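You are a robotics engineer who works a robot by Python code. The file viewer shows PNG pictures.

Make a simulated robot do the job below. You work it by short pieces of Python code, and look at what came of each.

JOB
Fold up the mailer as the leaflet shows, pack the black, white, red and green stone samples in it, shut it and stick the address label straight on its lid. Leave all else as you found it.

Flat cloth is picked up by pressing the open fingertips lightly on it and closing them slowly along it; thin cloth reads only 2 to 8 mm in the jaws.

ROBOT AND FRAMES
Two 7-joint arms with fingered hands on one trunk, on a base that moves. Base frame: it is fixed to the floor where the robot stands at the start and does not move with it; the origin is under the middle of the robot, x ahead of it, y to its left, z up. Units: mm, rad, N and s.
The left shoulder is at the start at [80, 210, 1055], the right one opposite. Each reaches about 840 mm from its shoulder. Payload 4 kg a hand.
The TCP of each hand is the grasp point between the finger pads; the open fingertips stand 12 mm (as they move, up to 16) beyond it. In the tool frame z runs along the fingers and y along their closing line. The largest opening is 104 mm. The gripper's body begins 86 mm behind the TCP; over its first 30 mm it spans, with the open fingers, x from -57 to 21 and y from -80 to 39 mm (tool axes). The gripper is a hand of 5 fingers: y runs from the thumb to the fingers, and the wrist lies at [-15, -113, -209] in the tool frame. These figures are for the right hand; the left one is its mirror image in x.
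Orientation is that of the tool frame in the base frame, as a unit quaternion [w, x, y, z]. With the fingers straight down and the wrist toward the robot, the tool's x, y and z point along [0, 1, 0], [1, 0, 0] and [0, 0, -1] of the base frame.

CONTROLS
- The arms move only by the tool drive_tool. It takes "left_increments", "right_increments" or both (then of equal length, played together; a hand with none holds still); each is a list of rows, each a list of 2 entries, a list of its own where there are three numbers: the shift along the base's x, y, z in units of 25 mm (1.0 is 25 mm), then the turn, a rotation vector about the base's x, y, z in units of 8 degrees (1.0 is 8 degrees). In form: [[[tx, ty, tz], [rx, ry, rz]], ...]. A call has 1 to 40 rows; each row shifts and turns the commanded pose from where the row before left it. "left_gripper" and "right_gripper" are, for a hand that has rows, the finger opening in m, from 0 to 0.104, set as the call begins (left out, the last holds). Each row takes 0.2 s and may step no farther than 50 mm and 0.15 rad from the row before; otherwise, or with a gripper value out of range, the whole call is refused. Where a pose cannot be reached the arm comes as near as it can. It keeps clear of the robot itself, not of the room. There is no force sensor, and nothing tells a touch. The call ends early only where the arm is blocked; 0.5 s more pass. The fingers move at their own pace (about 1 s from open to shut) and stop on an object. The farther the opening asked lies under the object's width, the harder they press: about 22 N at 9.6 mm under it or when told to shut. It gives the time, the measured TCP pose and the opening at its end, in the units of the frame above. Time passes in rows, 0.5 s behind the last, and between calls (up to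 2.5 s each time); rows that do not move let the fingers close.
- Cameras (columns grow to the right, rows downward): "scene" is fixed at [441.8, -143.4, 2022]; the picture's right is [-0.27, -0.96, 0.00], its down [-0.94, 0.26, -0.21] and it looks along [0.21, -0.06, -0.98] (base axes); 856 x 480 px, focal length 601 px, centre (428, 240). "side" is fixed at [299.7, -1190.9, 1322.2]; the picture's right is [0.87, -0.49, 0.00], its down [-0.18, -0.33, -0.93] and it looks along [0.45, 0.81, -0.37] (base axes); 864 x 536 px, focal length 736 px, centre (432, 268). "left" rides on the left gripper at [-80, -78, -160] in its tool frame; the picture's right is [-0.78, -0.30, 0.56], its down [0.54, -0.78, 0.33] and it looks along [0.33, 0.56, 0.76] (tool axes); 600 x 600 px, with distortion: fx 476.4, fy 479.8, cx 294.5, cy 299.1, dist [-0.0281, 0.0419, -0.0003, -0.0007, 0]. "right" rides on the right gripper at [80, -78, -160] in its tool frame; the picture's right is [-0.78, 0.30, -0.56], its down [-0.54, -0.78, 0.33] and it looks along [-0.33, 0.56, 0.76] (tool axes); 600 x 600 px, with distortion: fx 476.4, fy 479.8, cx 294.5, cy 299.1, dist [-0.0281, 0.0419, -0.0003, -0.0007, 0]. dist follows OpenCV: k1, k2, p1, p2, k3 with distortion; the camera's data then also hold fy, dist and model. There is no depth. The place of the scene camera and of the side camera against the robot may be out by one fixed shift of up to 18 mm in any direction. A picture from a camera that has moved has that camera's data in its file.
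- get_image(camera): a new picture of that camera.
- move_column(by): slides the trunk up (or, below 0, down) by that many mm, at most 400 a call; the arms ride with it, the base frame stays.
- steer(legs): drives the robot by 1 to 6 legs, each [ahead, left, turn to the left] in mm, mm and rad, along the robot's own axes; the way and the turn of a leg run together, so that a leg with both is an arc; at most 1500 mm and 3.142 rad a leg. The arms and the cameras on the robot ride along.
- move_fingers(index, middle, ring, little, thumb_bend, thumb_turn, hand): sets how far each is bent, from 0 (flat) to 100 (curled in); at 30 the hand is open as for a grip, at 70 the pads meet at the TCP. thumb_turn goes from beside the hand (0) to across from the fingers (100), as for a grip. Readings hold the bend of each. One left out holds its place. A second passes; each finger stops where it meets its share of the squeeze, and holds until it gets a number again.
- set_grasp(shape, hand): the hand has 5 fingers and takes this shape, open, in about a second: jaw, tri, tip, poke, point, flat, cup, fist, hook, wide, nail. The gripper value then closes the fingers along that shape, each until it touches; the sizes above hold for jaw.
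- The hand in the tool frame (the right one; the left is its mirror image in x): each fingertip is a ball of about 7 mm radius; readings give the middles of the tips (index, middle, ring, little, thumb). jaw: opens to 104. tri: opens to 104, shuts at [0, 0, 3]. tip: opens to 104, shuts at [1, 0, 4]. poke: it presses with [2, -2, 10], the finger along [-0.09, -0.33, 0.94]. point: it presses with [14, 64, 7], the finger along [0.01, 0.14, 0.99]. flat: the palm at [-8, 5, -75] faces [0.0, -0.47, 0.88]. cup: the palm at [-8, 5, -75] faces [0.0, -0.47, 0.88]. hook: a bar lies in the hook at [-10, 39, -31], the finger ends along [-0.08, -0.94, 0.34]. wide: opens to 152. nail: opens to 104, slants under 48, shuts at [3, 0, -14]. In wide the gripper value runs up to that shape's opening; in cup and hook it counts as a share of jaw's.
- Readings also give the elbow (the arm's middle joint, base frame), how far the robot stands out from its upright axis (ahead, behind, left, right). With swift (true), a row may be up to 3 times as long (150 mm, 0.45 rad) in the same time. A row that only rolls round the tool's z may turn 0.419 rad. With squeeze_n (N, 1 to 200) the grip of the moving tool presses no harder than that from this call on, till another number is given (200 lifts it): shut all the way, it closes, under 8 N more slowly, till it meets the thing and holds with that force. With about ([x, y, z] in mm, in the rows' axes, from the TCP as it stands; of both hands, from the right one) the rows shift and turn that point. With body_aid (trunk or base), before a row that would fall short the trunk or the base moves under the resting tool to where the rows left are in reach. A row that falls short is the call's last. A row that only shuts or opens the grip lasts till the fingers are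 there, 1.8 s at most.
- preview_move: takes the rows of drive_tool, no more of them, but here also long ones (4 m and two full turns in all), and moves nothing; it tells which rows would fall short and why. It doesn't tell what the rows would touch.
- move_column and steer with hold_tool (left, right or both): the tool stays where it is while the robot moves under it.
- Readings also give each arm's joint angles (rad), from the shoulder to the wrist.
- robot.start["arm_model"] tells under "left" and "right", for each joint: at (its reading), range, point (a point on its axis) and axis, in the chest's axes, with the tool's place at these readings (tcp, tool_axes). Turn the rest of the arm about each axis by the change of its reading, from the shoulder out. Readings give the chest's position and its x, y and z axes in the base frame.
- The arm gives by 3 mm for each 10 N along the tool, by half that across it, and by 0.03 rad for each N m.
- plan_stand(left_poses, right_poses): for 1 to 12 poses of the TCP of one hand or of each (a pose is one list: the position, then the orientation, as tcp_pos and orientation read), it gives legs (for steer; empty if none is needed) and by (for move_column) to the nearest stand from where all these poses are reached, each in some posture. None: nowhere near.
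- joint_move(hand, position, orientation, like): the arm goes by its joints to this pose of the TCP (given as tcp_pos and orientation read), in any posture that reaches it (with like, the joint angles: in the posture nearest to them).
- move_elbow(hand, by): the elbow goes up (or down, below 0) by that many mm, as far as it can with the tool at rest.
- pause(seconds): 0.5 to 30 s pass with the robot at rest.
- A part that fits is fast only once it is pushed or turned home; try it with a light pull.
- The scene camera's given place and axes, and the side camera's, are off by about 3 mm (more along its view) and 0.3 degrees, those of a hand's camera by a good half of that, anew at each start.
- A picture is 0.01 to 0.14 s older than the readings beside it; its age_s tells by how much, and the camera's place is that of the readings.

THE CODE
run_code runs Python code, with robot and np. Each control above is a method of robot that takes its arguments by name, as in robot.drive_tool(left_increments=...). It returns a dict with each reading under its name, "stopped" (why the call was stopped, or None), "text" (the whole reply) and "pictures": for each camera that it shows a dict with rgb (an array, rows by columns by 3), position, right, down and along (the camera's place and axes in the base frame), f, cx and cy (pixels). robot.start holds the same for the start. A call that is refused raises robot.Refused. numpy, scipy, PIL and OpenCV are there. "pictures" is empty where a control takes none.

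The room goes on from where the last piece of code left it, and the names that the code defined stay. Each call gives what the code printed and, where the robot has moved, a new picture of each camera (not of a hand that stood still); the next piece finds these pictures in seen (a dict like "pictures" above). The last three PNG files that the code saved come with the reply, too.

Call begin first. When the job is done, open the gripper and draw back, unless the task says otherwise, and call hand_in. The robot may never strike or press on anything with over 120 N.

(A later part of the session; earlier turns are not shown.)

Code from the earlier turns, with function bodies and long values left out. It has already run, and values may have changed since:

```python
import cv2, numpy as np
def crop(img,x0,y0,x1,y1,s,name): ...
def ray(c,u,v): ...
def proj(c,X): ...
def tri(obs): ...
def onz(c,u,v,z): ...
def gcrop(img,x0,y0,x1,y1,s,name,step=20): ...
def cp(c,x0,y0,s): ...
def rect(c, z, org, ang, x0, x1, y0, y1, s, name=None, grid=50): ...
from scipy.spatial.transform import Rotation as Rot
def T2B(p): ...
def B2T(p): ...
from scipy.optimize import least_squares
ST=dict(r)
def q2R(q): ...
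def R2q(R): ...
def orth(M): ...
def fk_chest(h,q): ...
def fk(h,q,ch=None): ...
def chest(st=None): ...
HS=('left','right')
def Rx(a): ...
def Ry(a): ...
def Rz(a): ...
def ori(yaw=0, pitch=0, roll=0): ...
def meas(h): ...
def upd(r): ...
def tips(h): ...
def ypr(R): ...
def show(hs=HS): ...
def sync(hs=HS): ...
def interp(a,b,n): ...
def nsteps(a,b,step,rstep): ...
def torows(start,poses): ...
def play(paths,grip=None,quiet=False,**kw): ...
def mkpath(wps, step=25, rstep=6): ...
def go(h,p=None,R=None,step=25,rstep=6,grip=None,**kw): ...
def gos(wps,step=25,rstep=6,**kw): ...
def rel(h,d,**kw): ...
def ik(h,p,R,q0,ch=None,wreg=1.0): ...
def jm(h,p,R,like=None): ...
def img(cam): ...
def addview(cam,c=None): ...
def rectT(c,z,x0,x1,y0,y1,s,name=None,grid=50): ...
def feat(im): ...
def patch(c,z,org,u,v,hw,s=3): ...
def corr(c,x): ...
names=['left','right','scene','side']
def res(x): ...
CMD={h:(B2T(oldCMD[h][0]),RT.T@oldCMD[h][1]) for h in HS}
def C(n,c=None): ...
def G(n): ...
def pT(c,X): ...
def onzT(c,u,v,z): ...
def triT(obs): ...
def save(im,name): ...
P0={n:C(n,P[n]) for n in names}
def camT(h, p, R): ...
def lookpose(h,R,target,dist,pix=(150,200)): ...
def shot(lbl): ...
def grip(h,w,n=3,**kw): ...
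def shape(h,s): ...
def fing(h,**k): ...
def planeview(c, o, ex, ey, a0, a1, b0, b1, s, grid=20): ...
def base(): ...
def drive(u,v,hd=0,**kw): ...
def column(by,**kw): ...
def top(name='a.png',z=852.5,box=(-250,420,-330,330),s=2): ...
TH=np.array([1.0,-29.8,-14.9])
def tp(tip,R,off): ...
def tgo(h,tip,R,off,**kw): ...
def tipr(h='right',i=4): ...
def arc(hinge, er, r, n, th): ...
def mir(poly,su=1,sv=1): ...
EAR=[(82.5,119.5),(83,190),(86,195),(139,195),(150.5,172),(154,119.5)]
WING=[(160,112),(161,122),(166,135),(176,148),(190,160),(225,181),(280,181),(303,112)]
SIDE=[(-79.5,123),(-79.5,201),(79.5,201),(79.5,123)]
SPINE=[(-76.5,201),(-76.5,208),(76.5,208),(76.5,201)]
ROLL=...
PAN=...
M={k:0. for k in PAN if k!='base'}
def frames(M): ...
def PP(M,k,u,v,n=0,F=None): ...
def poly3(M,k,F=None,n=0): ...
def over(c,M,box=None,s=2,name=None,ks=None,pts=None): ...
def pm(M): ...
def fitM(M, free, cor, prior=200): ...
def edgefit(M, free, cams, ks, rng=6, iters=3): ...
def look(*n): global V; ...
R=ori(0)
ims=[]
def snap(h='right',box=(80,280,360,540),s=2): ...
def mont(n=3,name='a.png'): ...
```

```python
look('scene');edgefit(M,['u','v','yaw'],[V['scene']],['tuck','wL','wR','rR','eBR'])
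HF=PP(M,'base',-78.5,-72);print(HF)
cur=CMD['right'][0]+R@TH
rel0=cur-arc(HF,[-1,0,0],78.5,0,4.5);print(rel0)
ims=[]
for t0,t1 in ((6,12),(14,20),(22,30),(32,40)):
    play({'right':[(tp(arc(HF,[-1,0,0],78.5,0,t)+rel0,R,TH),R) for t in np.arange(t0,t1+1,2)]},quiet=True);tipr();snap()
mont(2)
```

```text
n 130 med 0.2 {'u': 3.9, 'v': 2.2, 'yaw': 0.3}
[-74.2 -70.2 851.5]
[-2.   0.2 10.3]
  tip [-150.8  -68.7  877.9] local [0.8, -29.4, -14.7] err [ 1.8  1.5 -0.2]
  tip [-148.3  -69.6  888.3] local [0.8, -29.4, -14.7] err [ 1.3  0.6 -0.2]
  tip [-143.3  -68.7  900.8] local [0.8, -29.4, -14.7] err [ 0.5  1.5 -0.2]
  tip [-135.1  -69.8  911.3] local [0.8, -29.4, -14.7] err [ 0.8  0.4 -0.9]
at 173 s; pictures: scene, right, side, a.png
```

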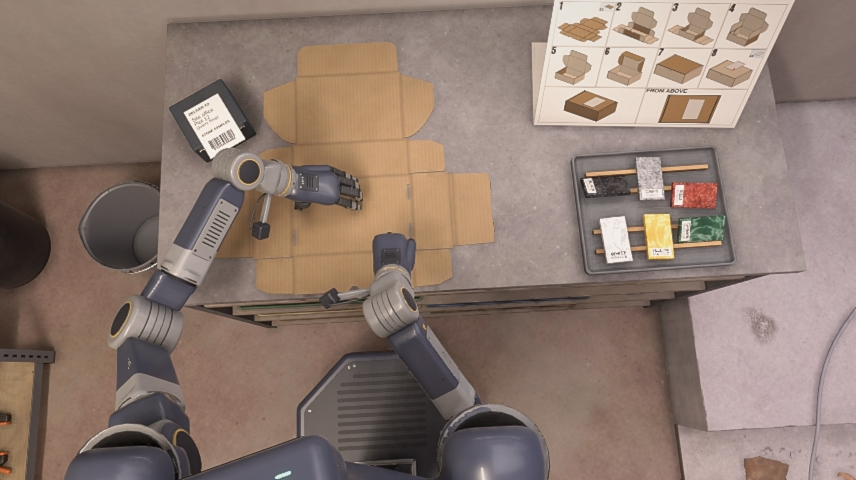

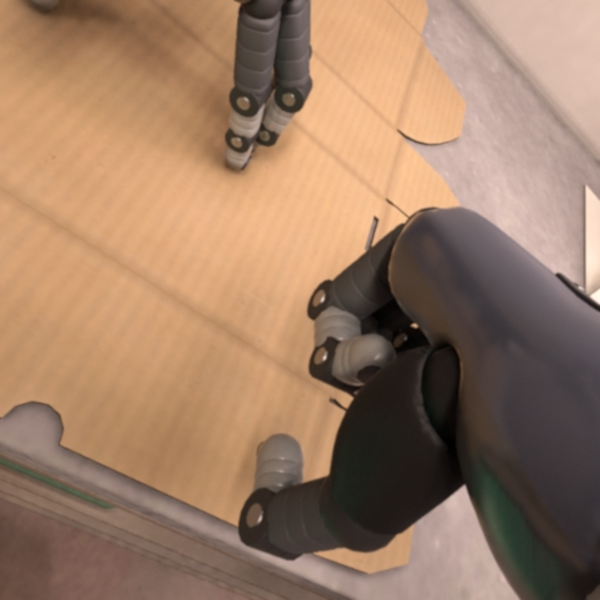

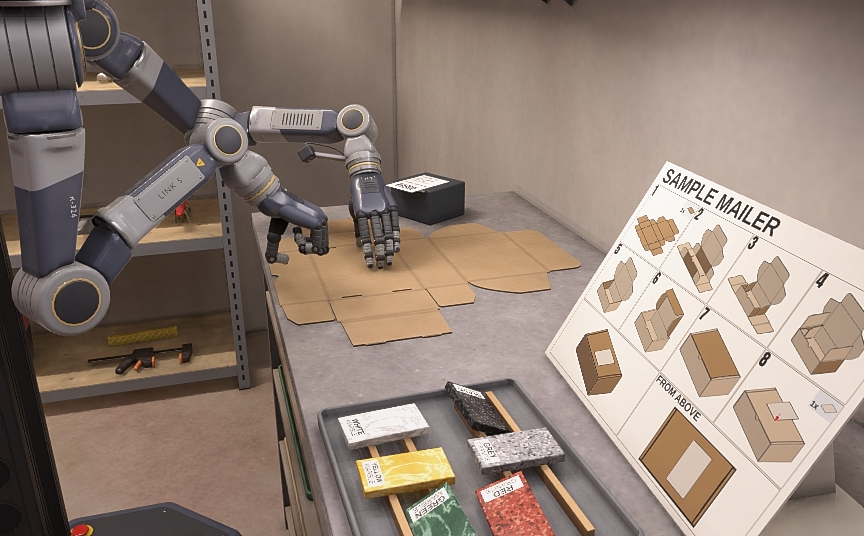

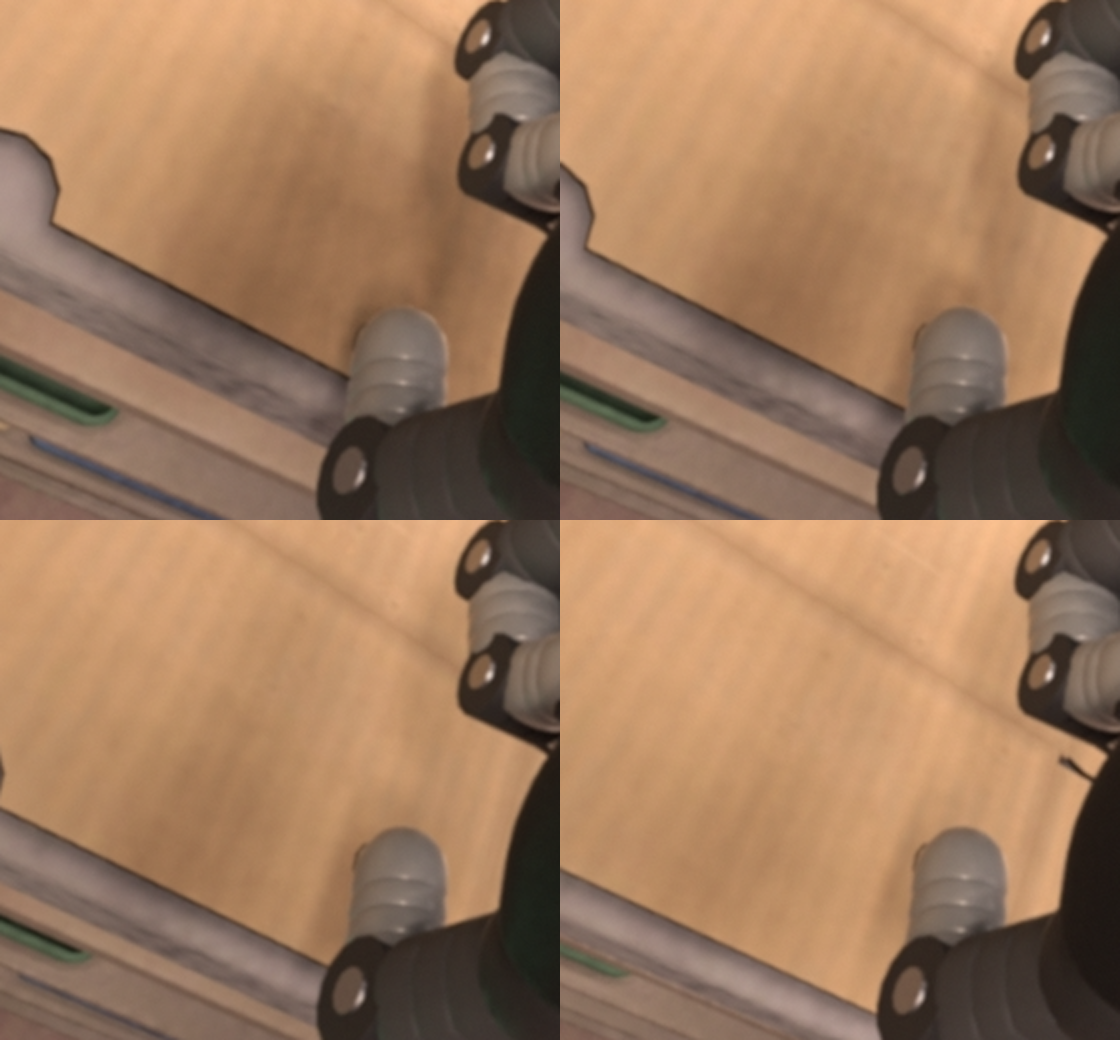

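```python
go('left',[20,50,930],step=20,quiet=True)
go('right',[-100,-150,960],ori(10),quiet=True)
shape('right','jaw');grip('right',104);grip('left',104)
MID={'right':np.array([-11,59,4.]),'left':np.array([11,59,4.])}
Rr=ori(0,-7)
gos([{'left':(tp([95,240,960],Rr,MID['left']),Rr),'right':(tp([95,-240,960],Rr,MID['right']),Rr)}])
print(tips('left'),tips('right'))
look()
# dispenser corners
for n in ('scene','side','left'): over(V[n],None,{'scene':(150,60,280,190),'side':(370,160,480,235),'left':(0,0,600,600)}[n],{'scene':6,'side':8,'left':1.5}[n],n+'.png')
```

```text
left p [ 23.9  83.4 937.7] ypr [-73.4  -0.8  -1.1] err [ -13.  -145.6  -33.5] dR 73.6 w 101.2 q [0.55, 0.92, -1.07, 1.36, 1.24, -1.36, -0.74]
right p [ -81.2 -160.2  959.7] ypr [ 8.3 -1.  -0. ] err [-118.2   68.8  -11.5] dR 10.3 w 99.8 q [1.86, -0.77, -1.58, 2.17, -0.4, -1.55, -0.78]
[[ 33.8  24.8 934.3]
 [ 51.7  29.  932.1]
 [ 66.8  33.8 935.6]
 [ 81.6  39.5 954.6]
 [  7.2 139.7 936.6]] [[ -23.6 -146.   955.5]
 [ -21.2 -162.8  954.5]
 [ -19.  -178.7  958.8]
 [ -18.8 -194.4  977.4]
 [-141.  -169.1  957.9]]
at 182 s; pictures: scene, right, left, side, scene.png, side.png, left.png
```

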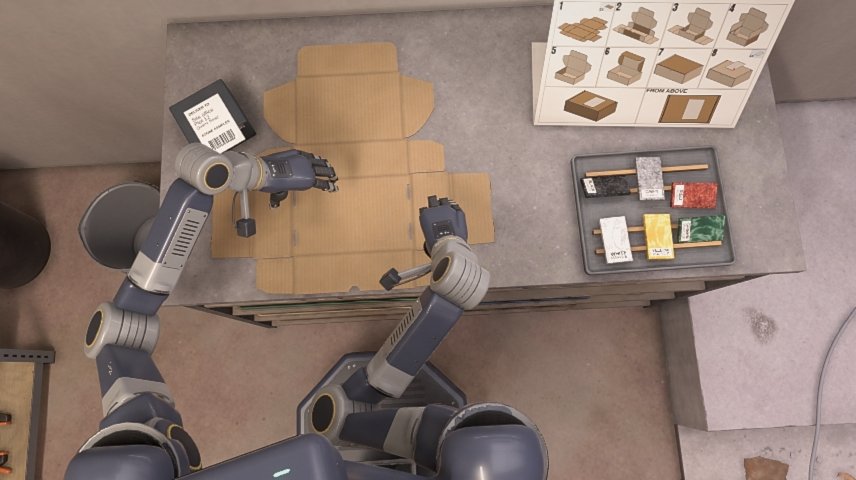

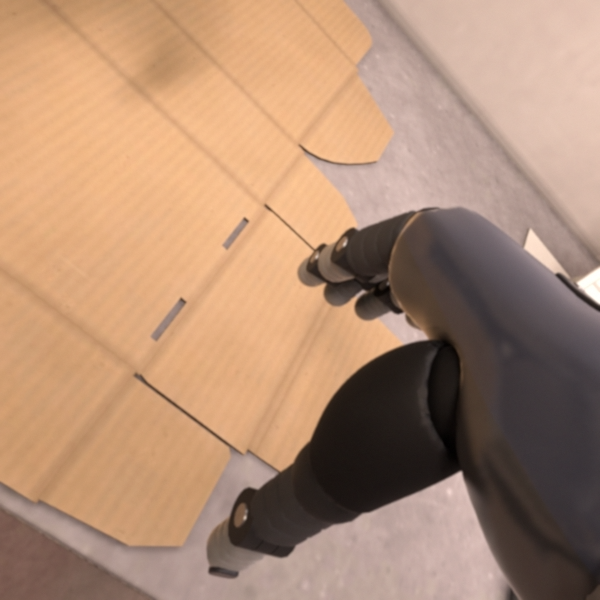

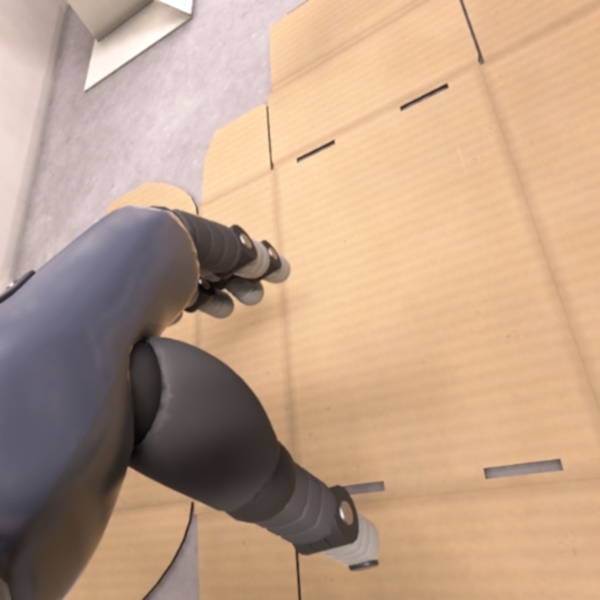

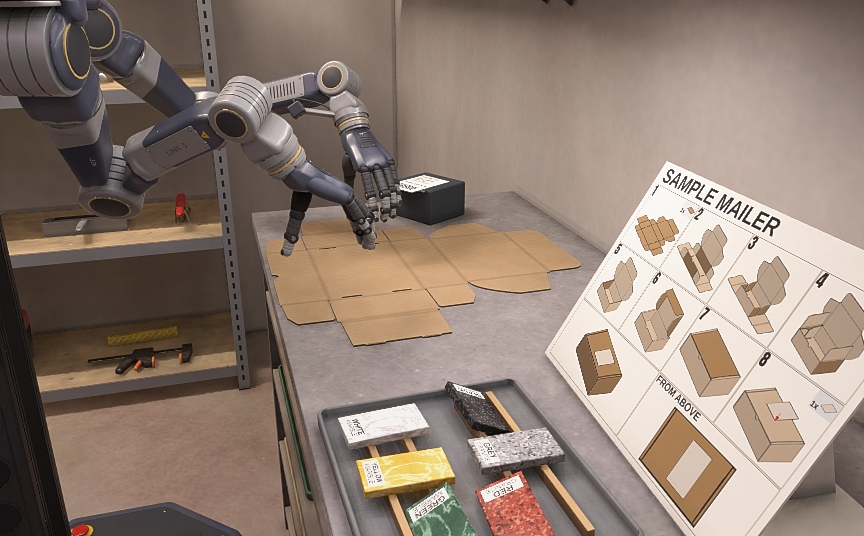

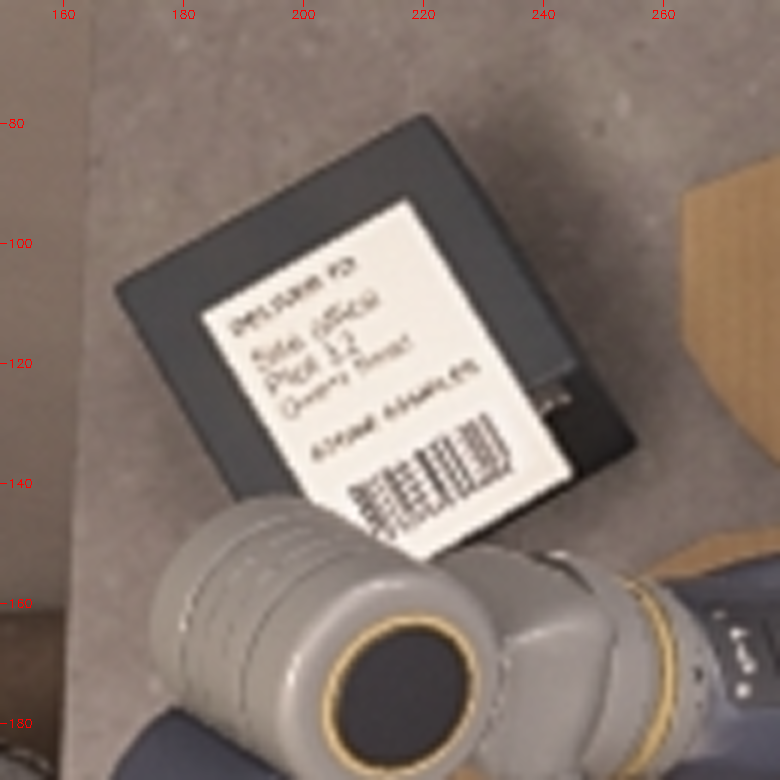

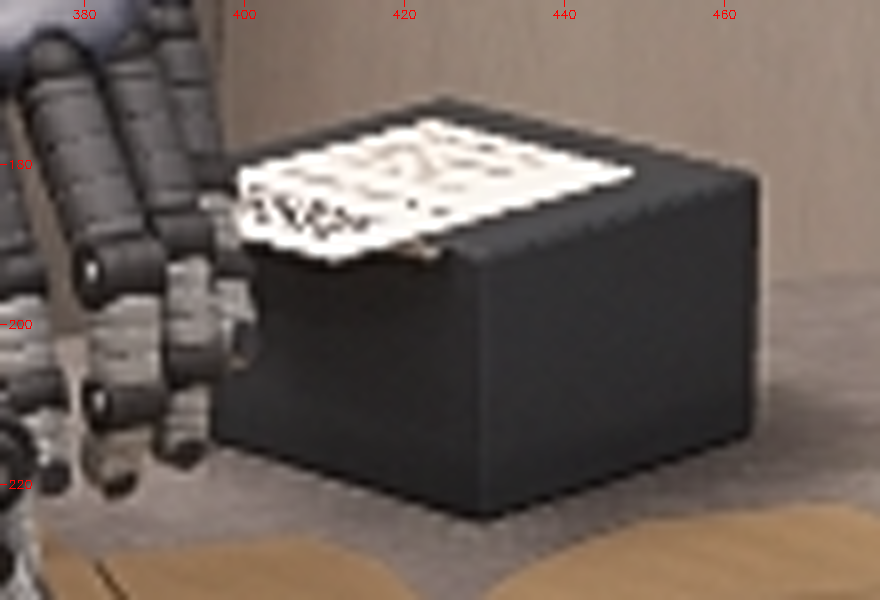

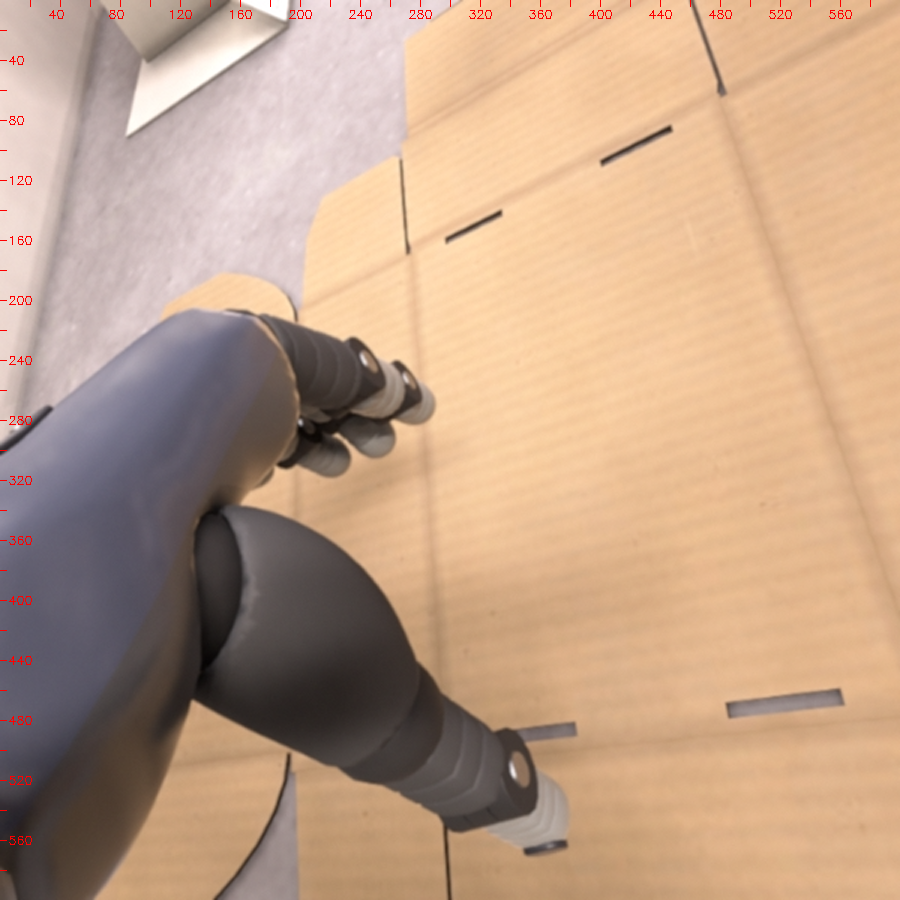

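```python
def play(paths,grip=None,quiet=False,tol=12,**kw):
    global LAST
    n=max(len(v) for v in paths.values())
    paths={h:list(v)+[v[-1]]*(n-len(v)) for h,v in paths.items()}
    for i in range(0,n,40):
        a=dict(kw)
        for h,v in paths.items():
            a[h+'_increments']=torows(CMD[h],v[i:i+40])
            if grip and h in grip and i==0: a[h+'_gripper']=grip[h]/1000.
        r=upd(robot.drive_tool(**a));LAST=r
        for h,v in paths.items(): CMD[h]=v[i:i+40][-1]
        extra=[l for l in r['text'].split('\n') if l.split(':')[0] not in r]
        bad=any(np.linalg.norm(meas(h)[0]-CMD[h][0])>tol or np.degrees(Rot.from_matrix(meas(h)[1]@CMD[h][1].T).magnitude())>5 for h in paths)
        if r['stopped'] or bad:
            print('STOPPED',r['stopped'],extra,{k:v for k,v in r.items() if k not in robot.start}); show(list(paths)); sync(list(paths)); raise RuntimeError('move fell short')
        if extra or [k for k in r if k not in robot.start]: print('note',extra,{k:v for k,v in r.items() if k not in robot.start})
    if not quiet: show(list(paths))
    return True
def ikbest(h,p,R,elb=None):
    q,e=ik(h,p,R,QN,wreg=2.0)
    if e>1: print('IK err',e)
    return q
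QN=np.array([0.8,0.9,-1.0,1.6,0.8,-1.4,0.0])
def jgo(h,p,R): jm(h,p,R,ikbest(h,p,R))
sync()
go('right',CMD['right'][0]+[0,0,50],quiet=True)
jgo('right',[-40,-230,1010],Rr)
go('left',[20,100,1000],quiet=True)
gos([{'left':(tp([95,240,990],Rr,MID['left']),Rr),'right':(tp([95,-240,990],Rr,MID['right']),Rr)}])
LB=[triT([(P0['scene'],*a),(P0['side'],*b)]) for a,b in [((183,111.5),(423.5,174.5)),((217,92.5),(448.5,181)),((245,138.5),(411.5,192.3)),((211,158.5),(386,185))]]
print(LB)
```

```text
STOPPED None [] {'right hand out of reach, approached as far as the arm can': 'row 1 (row 1: joint 1 at its end (1 is at the shoulder); short by 24.0 mm and 0.0 rad)', "right joints allow a turn about the tool's z of": [1.745, 0.0]}
right p [ -81.6 -158.6  962.8] ypr [ 8.3 -0.9 -0.1] err [ -0.3   1.6 -46.9] dR 0.1 w 99.8 q [1.85, -0.82, -1.55, 2.17, -0.42, -1.54, -0.82]
Traceback (most recent call last):
  File "code31", line 27, in <module>
    go('right',CMD['right'][0]+[0,0,50],quiet=True)
    ~~^^^^^^^^^^^^^^^^^^^^^^^^^^^^^^^^^^^^^^^^^^^^^
  File "code7", line 66, in go
    return play(mkpath([{h:(p,R)}],step,rstep),grip=None if grip is None else {h:grip},**kw)
  File "code31", line 16, in play
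    print('STOPPED',r['stopped'],extra,{k:v for k,v in r.items() if k not in robot.start}); show(list(paths)); sync(list(paths)); raise RuntimeError('move fell short')
                                                                                                                                  ^^^^^^^^^^^^^^^^^^^^^^^^^^^^^^^^^^^^^
RuntimeError: move fell short
at 183 s; pictures: scene, side
```

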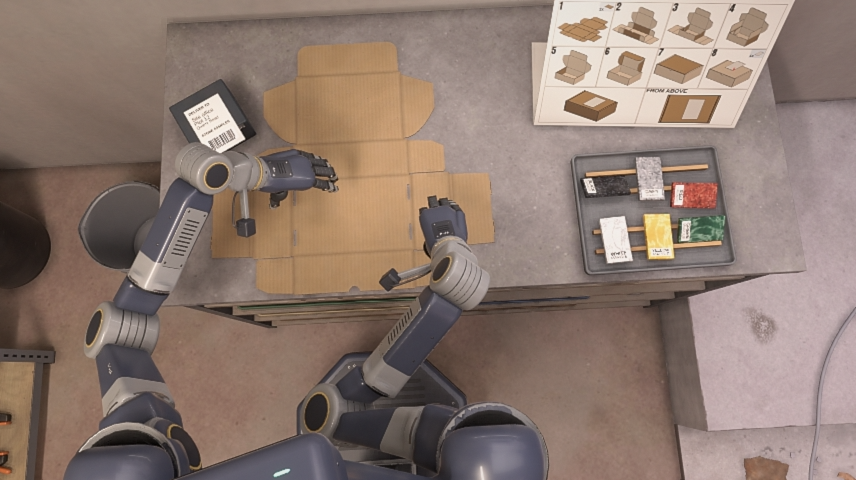

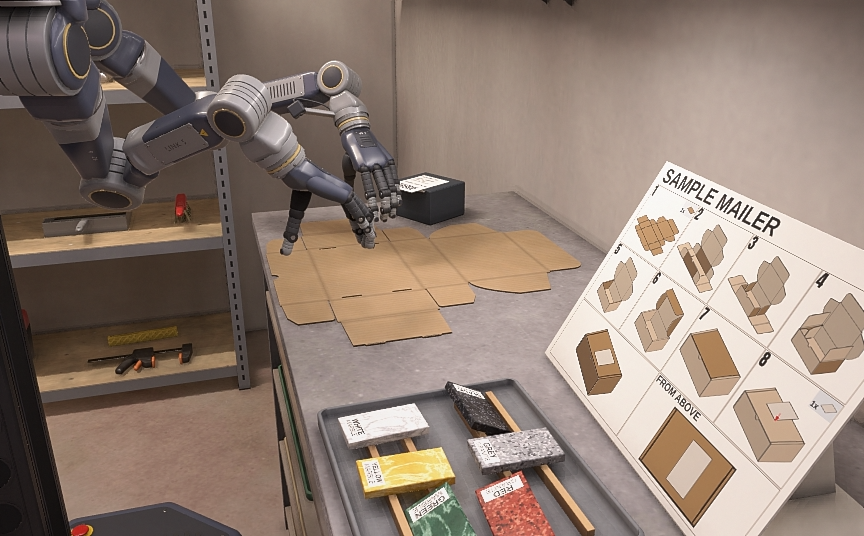

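```python
column(70)
qa=np.array(ST['right_joint angles']);qb=ikbest('right',[-40,-260,1060],Rr);print(qb)
for t in np.linspace(0,1,7): 
    p,R_,pts=fk('right',qa+(qb-qa)*t);print(B2T(p),B2T(pts[3]))
jm('right',[-40,-260,1060],Rr,qb)
gos([{'left':([20,150,1060],ori(-30))}])
column(-70)
gos([{'left':(tp([95,240,990],Rr,MID['left']),Rr),'right':(tp([95,-240,990],Rr,MID['right']),Rr)}])
LB=[triT([(P0['scene'],*a),(P0['side'],*b)]) for a,b in [((183,111.5),(423.5,174.5)),((217,92.5),(448.5,181)),((245,138.5),(411.5,192.3)),((211,158.5),(386,185))]]
print(LB)
```

```text
chest [-499.6    3.4 1323.8]
[ 1.   0.7 -1.   1.9  0.6 -1.7  0.3]
[ -85.1 -160.3 1032.1] [-380.3    8.1 1118.9]
[-107.6 -160.8  988.4] [-418.6  -45.6 1070.7]
[-122.7 -180.1  960. ] [-441.  -114.9 1038.5]
[-123.6 -210.4  951.5] [-443.3 -191.8 1024.2]
[-107.4 -240.9  965.4] [-424.5 -267.4 1029. ]
[ -77.  -260.4 1002.1] [-387.  -332.8 1052.4]
[ -40. -260. 1060.] [-336.1 -380.8 1093.1]
right p [ -39.7 -260.1 1060.5] ypr [ 0.  -7.1 -0. ] err [ 0.3 -0.1  0.5] dR 0.1 w 99.8 q [1.0, 0.69, -0.98, 1.96, 0.55, -1.74, 0.29]
note [] {"left joints allow a turn about the tool's z of": [2.967, -1.222]}
left p [  18.8  151.1 1061.1] ypr [-29.5  -0.1   0.3] err [-1.2  1.1  1.1] dR 0.6 w 101.2 q [0.77, 0.84, -1.07, 1.76, 0.78, -1.43, 0.07]
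chest [-498.2    1.6 1254.5]
note [] {"left joints allow a turn about the tool's z of": [2.269, -2.618], "right joints allow a turn about the tool's z of": [0.873, -2.269]}
left p [  35.5  229.7 1002.8] ypr [ 0.2 -7.  -0.5] err [-1.4  0.7  1.6] dR 0.5 w 101.2 q [0.76, 0.92, -0.99, 1.68, 0.63, -1.62, 0.46]
right p [  39.1 -229.3  997.8] ypr [ 0.  -7.1 -0. ] err [ 2.1 -0.3 -3.4] dR 0.1 w 99.8 q [0.74, 0.87, -0.92, 1.68, 0.57, -1.65, 0.39]
[(array([210. , 323.4, 925.3]), [0.6, 0.6]), (array([246.7, 256.9, 925.6]), [1.1, 1.1]), (array([148.4, 200. , 923.9]), [0.2, 0.2]), (array([110.5, 265.6, 924.2]), [0.7, 0.7])]
at 193 s; pictures: scene, right, left, side
```

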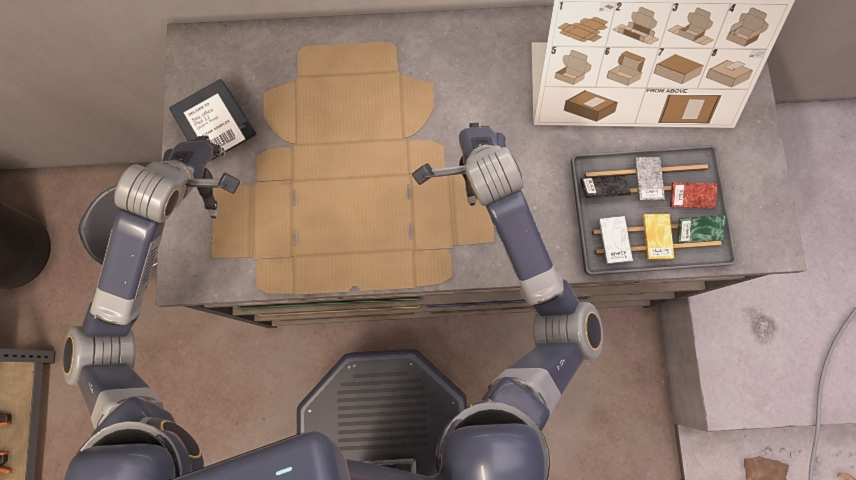

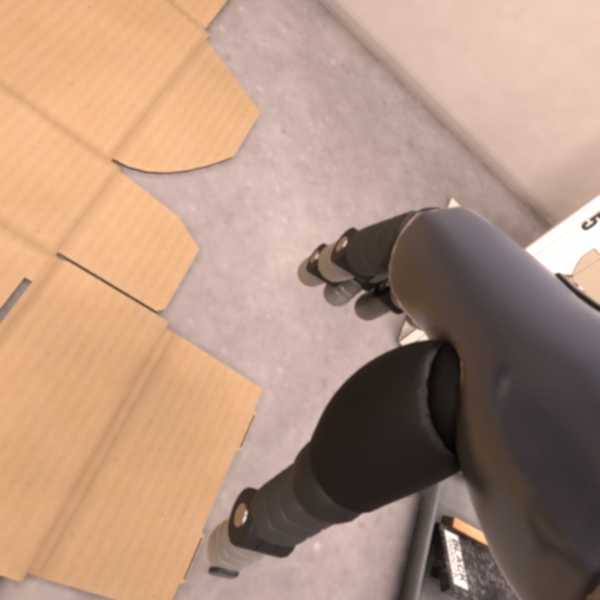

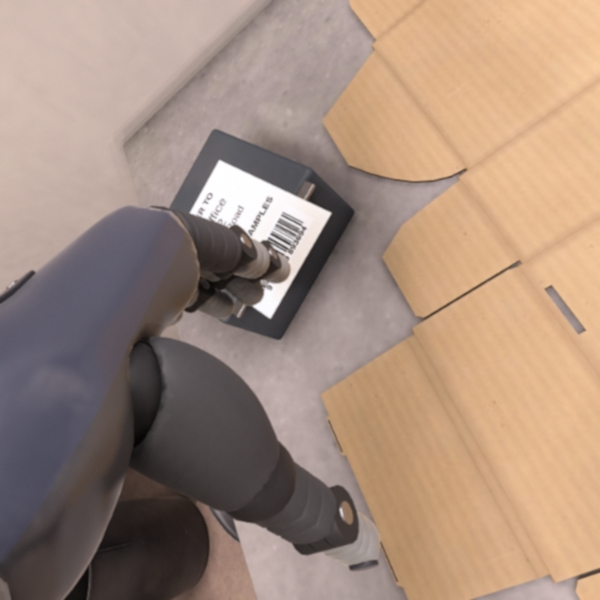

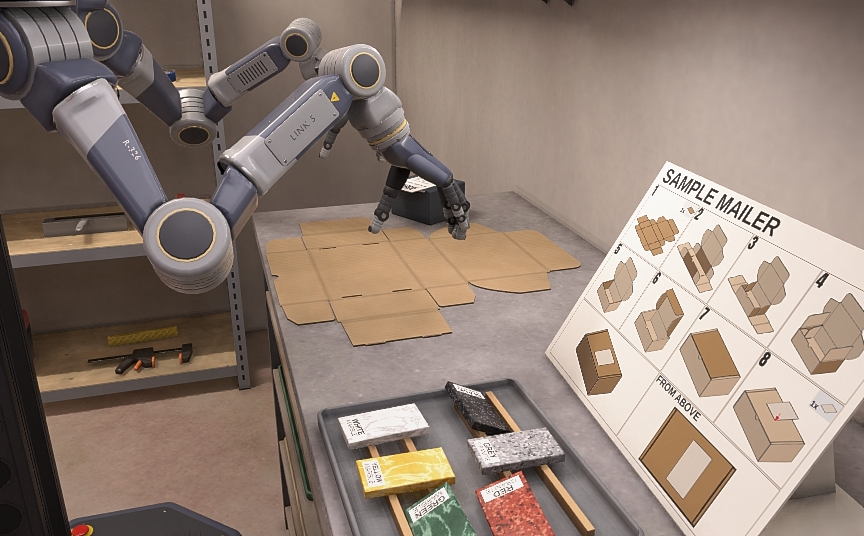

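```python
import builtins
def play(paths,grip=None,quiet=False,tol=12,**kw):
    global LAST
    n=max(len(v) for v in paths.values())
    paths={h:list(v)+[v[-1]]*(n-len(v)) for h,v in paths.items()}
    for i in range(0,n,40):
        a=dict(kw)
        for h,v in paths.items():
            a[h+'_increments']=torows(CMD[h],v[i:i+40])
            if grip and h in grip and i==0: a[h+'_gripper']=grip[h]/1000.
        r=upd(robot.drive_tool(**a));LAST=r
        for h,v in paths.items(): CMD[h]=v[i:i+40][-1]
        extra={k:v for k,v in r.items() if k not in robot.start and 'allow a turn' not in k}
        bad=any(np.linalg.norm(meas(h)[0]-CMD[h][0])>tol or np.degrees(Rot.from_matrix(meas(h)[1]@CMD[h][1].T).magnitude())>5 for h in paths) or any('out of reach' in k for k in extra)
        if r['stopped'] or bad:
            print('STOPPED',r['stopped'],extra); show(list(paths)); sync(list(paths)); raise RuntimeError('move fell short')
        if extra: print('note',extra)
    if not quiet: show(list(paths))
    return True
def cal(hs=HS,k=0.6):
    for h in ([hs] if isinstance(hs,str) else hs):
        p,R=meas(h);CMD[h]=(CMD[h][0]+k*(p-CMD[h][0]),interp(CMD[h],(p,R),2)[0][1])
def both(u,v,z,R,off=MID,**kw): return gos([{'left':(tp([u,v+2,z],R,off['left']),R),'right':(tp([u,-v+2,z],R,off['right']),R)}],**kw)
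cal();both(65,235,985,Rr,quiet=True);cal();both(65,235,872,Rr,quiet=True);cal();both(91,235,868,Rr,step=12);cal()
both(91,235,857,Rr,step=4);print(tips('left')[:2],tips('right')[:2])
both(44,235,857,Rr,step=5);print(tips('left')[:2],tips('right')[:2])
look('scene');M['u']=-38;edgefit(M,['u','v','yaw'],[V['scene']],['tuck','wL','wR','eBL','eBR'],rng=8);over(V['scene'],M,(190,30,520,330),3,'b.png');
```

```text
left p [ 33.2 224.  880.5] ypr [-0.5 -7.1  0.1] err [ 0.2 -2.   1.3] dR 0.5 w 101.2 q [0.85, 0.67, -1.16, 1.56, 0.44, -1.33, 0.38]
right p [  31.8 -221.8  879.3] ypr [ 0.  -7.1 -0. ] err [-1.1  0.2  0.1] dR 0.1 w 99.8 q [0.83, 0.62, -1.09, 1.57, 0.39, -1.34, 0.34]
left p [ 33.4 227.1 867.5] ypr [ 0.1 -6.9  0.1] err [ 0.5  1.1 -0.7] dR 0.2 w 101.2 q [0.86, 0.64, -1.17, 1.54, 0.41, -1.3, 0.38]
right p [  33.2 -220.7  868.6] ypr [ 0.1 -6.6 -0.1] err [0.3 1.3 0.4] dR 0.4 w 99.6 q [0.83, 0.6, -1.1, 1.55, 0.37, -1.31, 0.33]
[[ 91.7 220.1 857.8]
 [ 92.6 238.5 855.9]] [[  91.6 -214.9  858.6]
 [  91.4 -231.9  857.7]]
left p [-13.5 227.3 868.1] ypr [ 0.1 -6.6  0. ] err [ 0.6  1.3 -0.1] dR 0.4 w 101.9 q [1.04, 0.51, -1.27, 1.73, 0.33, -1.35, 0.33]
right p [ -13.1 -221.3  869.3] ypr [ 0.1 -6.6  0. ] err [0.9 0.7 1.1] dR 0.4 w 96.9 q [1.01, 0.45, -1.18, 1.73, 0.3, -1.37, 0.27]
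[[ 45.  220.3 859.3]
 [ 45.2 238.2 857.7]] [[  45.3 -215.5  859.3]
 [  45.1 -232.5  858.3]]
n 112 med 0.14 {'u': -31.0, 'v': 2.4, 'yaw': 0.2}
at 200 s; pictures: scene, right, left, side, b.png
```

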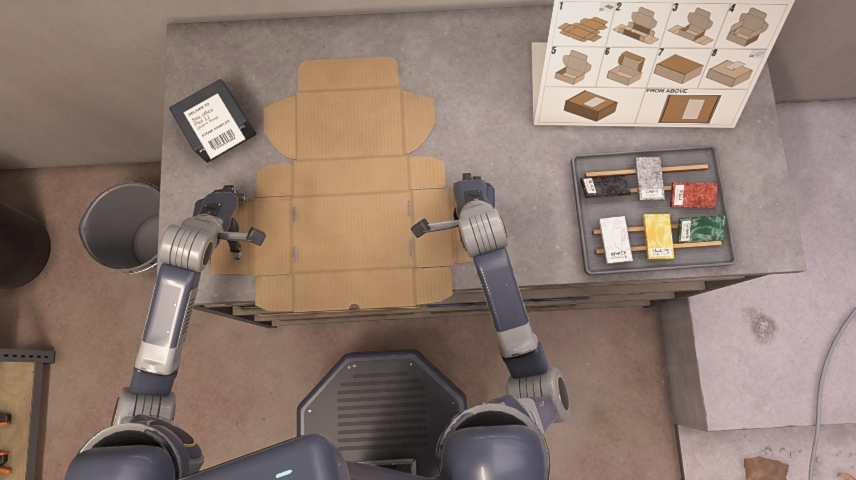

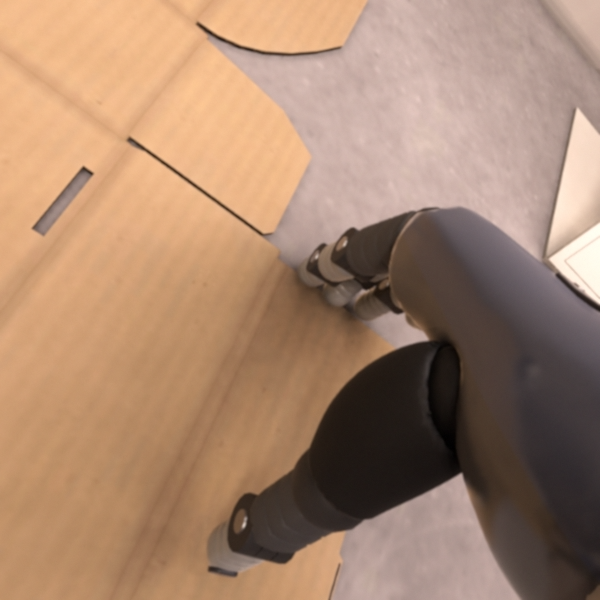

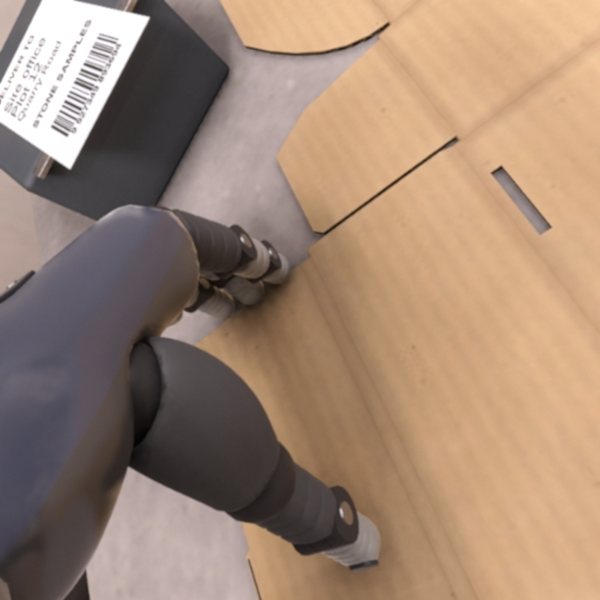

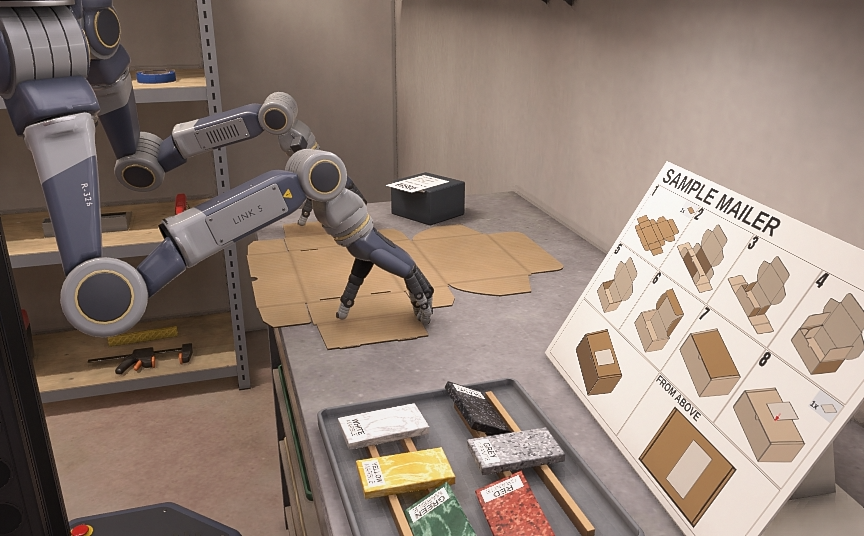

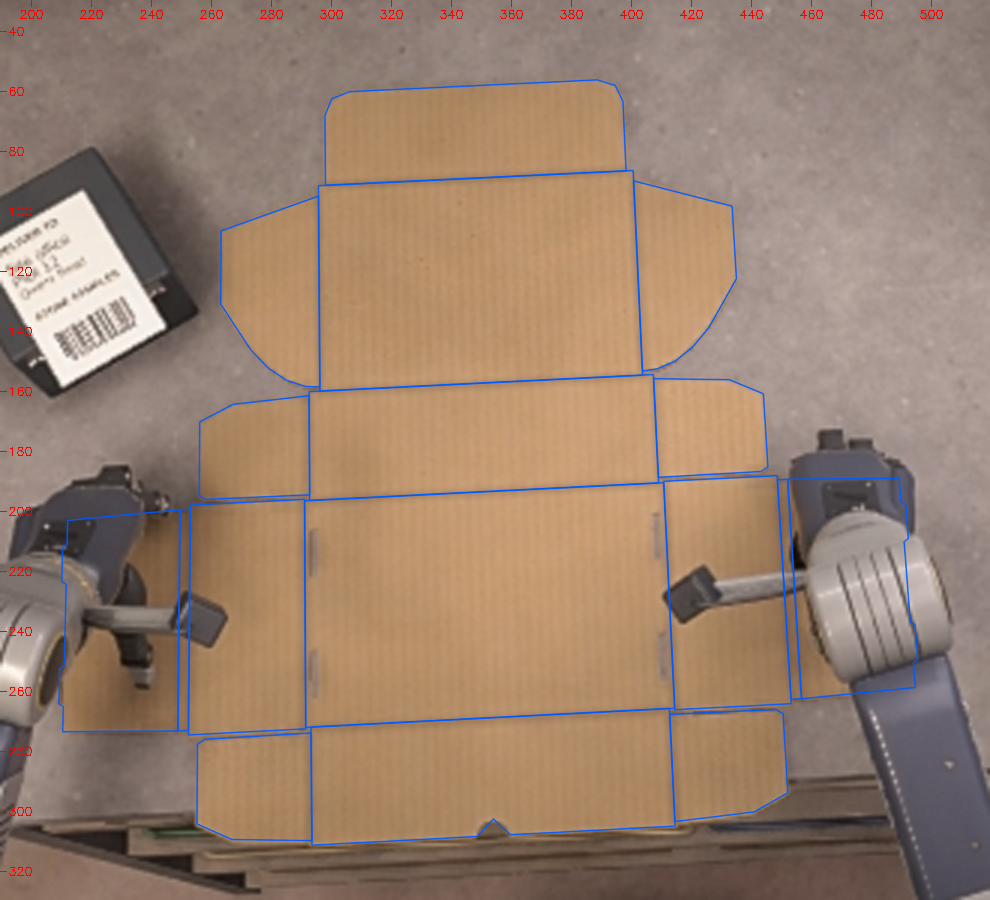

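```python
both(50,235,872,Rr,step=8,quiet=True);both(40,235,960,Rr,quiet=True)
drive(-575,0)
def holdL(u,v,yaw=-90,z=859,zup=950):
    go('left',[u,v,zup],ori(yaw),quiet=True);cal('left');go('left',[u,v,872],quiet=True);cal('left');go('left',[u,v,z],step=4)
holdL(2,50)
shape('right','nail');grip('right',44);fing('right',index=100)
TB=np.array([1.0,-28,-14.6])  # thumb ball centre, nail shape
R=ori(10,20)
tgo('right',[-215,-70,930],R,TB,quiet=True);cal('right');print(ST['right_fingertips'])
tgo('right',[-205,-70,838],R,TB);cal('right')
print(B2T(ST['right_elbow']))
```

```text
base (array([-579.2,    2.4]), np.float64(0.10599896371346633))
left p [  2.7  49.5 862.2] ypr [-90.    0.8   0.1] err [ 0.7 -0.5  3.2] dR 0.8 w 101.1 q [0.23, 1.0, -0.97, 0.74, 1.41, -1.28, -1.34]
[[5.7, -6.5, -58.4], [-8.4, -3.8, -46.4], [-24.7, -7.2, -55.4], [-37.4, -7.8, -62.1], [0.4, -30.1, -15.4]]
right p [-175.5  -64.1  833.7] ypr [10.  20.3  0. ] err [-1.5  1.5 -0.2] dR 0.3 w 34.3 q [1.46, 0.54, -2.49, 1.89, -0.63, -0.94, 1.27]
[-489.9 -377.2 1006.5]
at 220 s; pictures: scene, right, left, side
```

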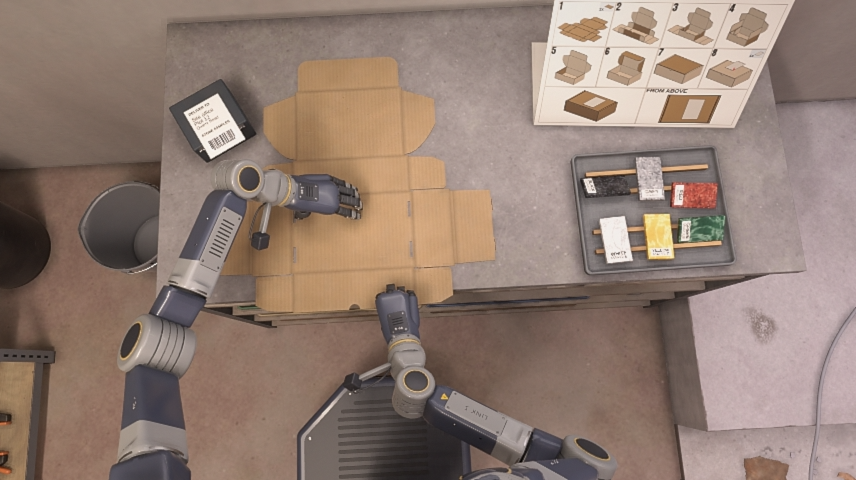

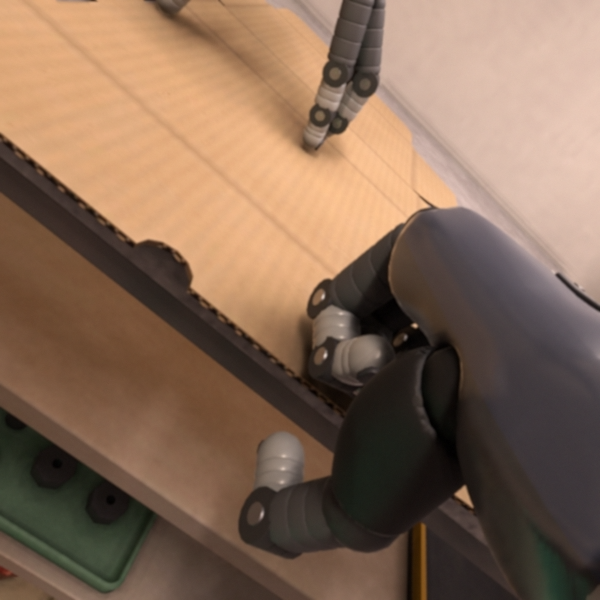

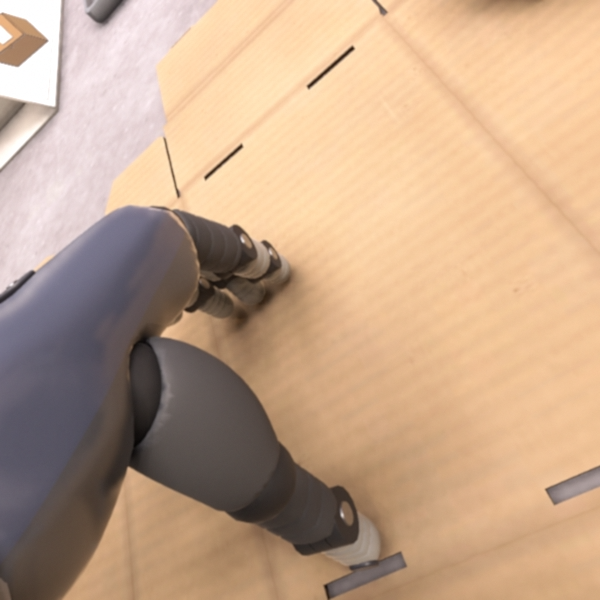

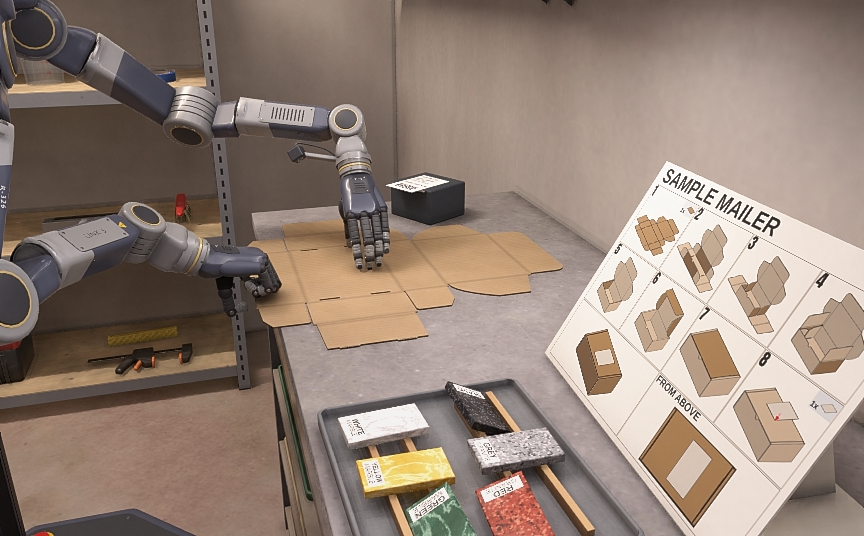

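```python
def prev(paths):
    a={h+'_increments':torows(CMD[h],v) for h,v in paths.items()}
    print(robot.preview_move(**a)['text'])
def elbow(h,by):
    r=upd(robot.move_elbow(hand=h,by=by));print(B2T(ST[h+'_elbow']),np.round(ST[h+'_joint angles'],2).tolist())
HF=PP(M,'base',-78.5,-72);print(HF)
tgo('right',arc(HF,[-1,0,0],68,-12,0),R,TB,step=8)
path=[(tp(arc(HF,[-1,0,0],68,-10.2,t),R,TB),R) for t in np.arange(0,61,4)]
prev({'right':path})
play({'right':path});tipr()
look('side','scene');M['F']=60;over(V['side'],M,(220,160,580,360),4,'a.png');
```

```text
[-109.2  -69.8  851.5]
right p [-145.8  -64.2  834.7] ypr [10.  20.2  0.1] err [ 0.4  1.2 -0.7] dR 0.2 w 34.3 q [1.4, 0.5, -2.34, 1.84, -0.53, -0.89, 1.16]
every row is in reach
right fingertips at the last pose, as now bent (base frame): [[621.0, -101.0, 953.0], [626.0, -117.0, 944.0], [620.0, -132.0, 950.0], [616.0, -144.0, 956.0], [613.0, -106.0, 905.0]]
right p [-122.2  -66.4  900.3] ypr [10.2 20.   0.2] err [-1.1 -1.  -0.8] dR 0.3 w 36.1 q [1.25, 0.46, -2.04, 1.97, -0.3, -1.01, 0.88]
  tip [-156.1  -71.1  902.4] local [1.4, -31.4, -13.7] err [-1.1 -1.  -0.8]
at 225 s; pictures: scene, right, left, side, a.png
```

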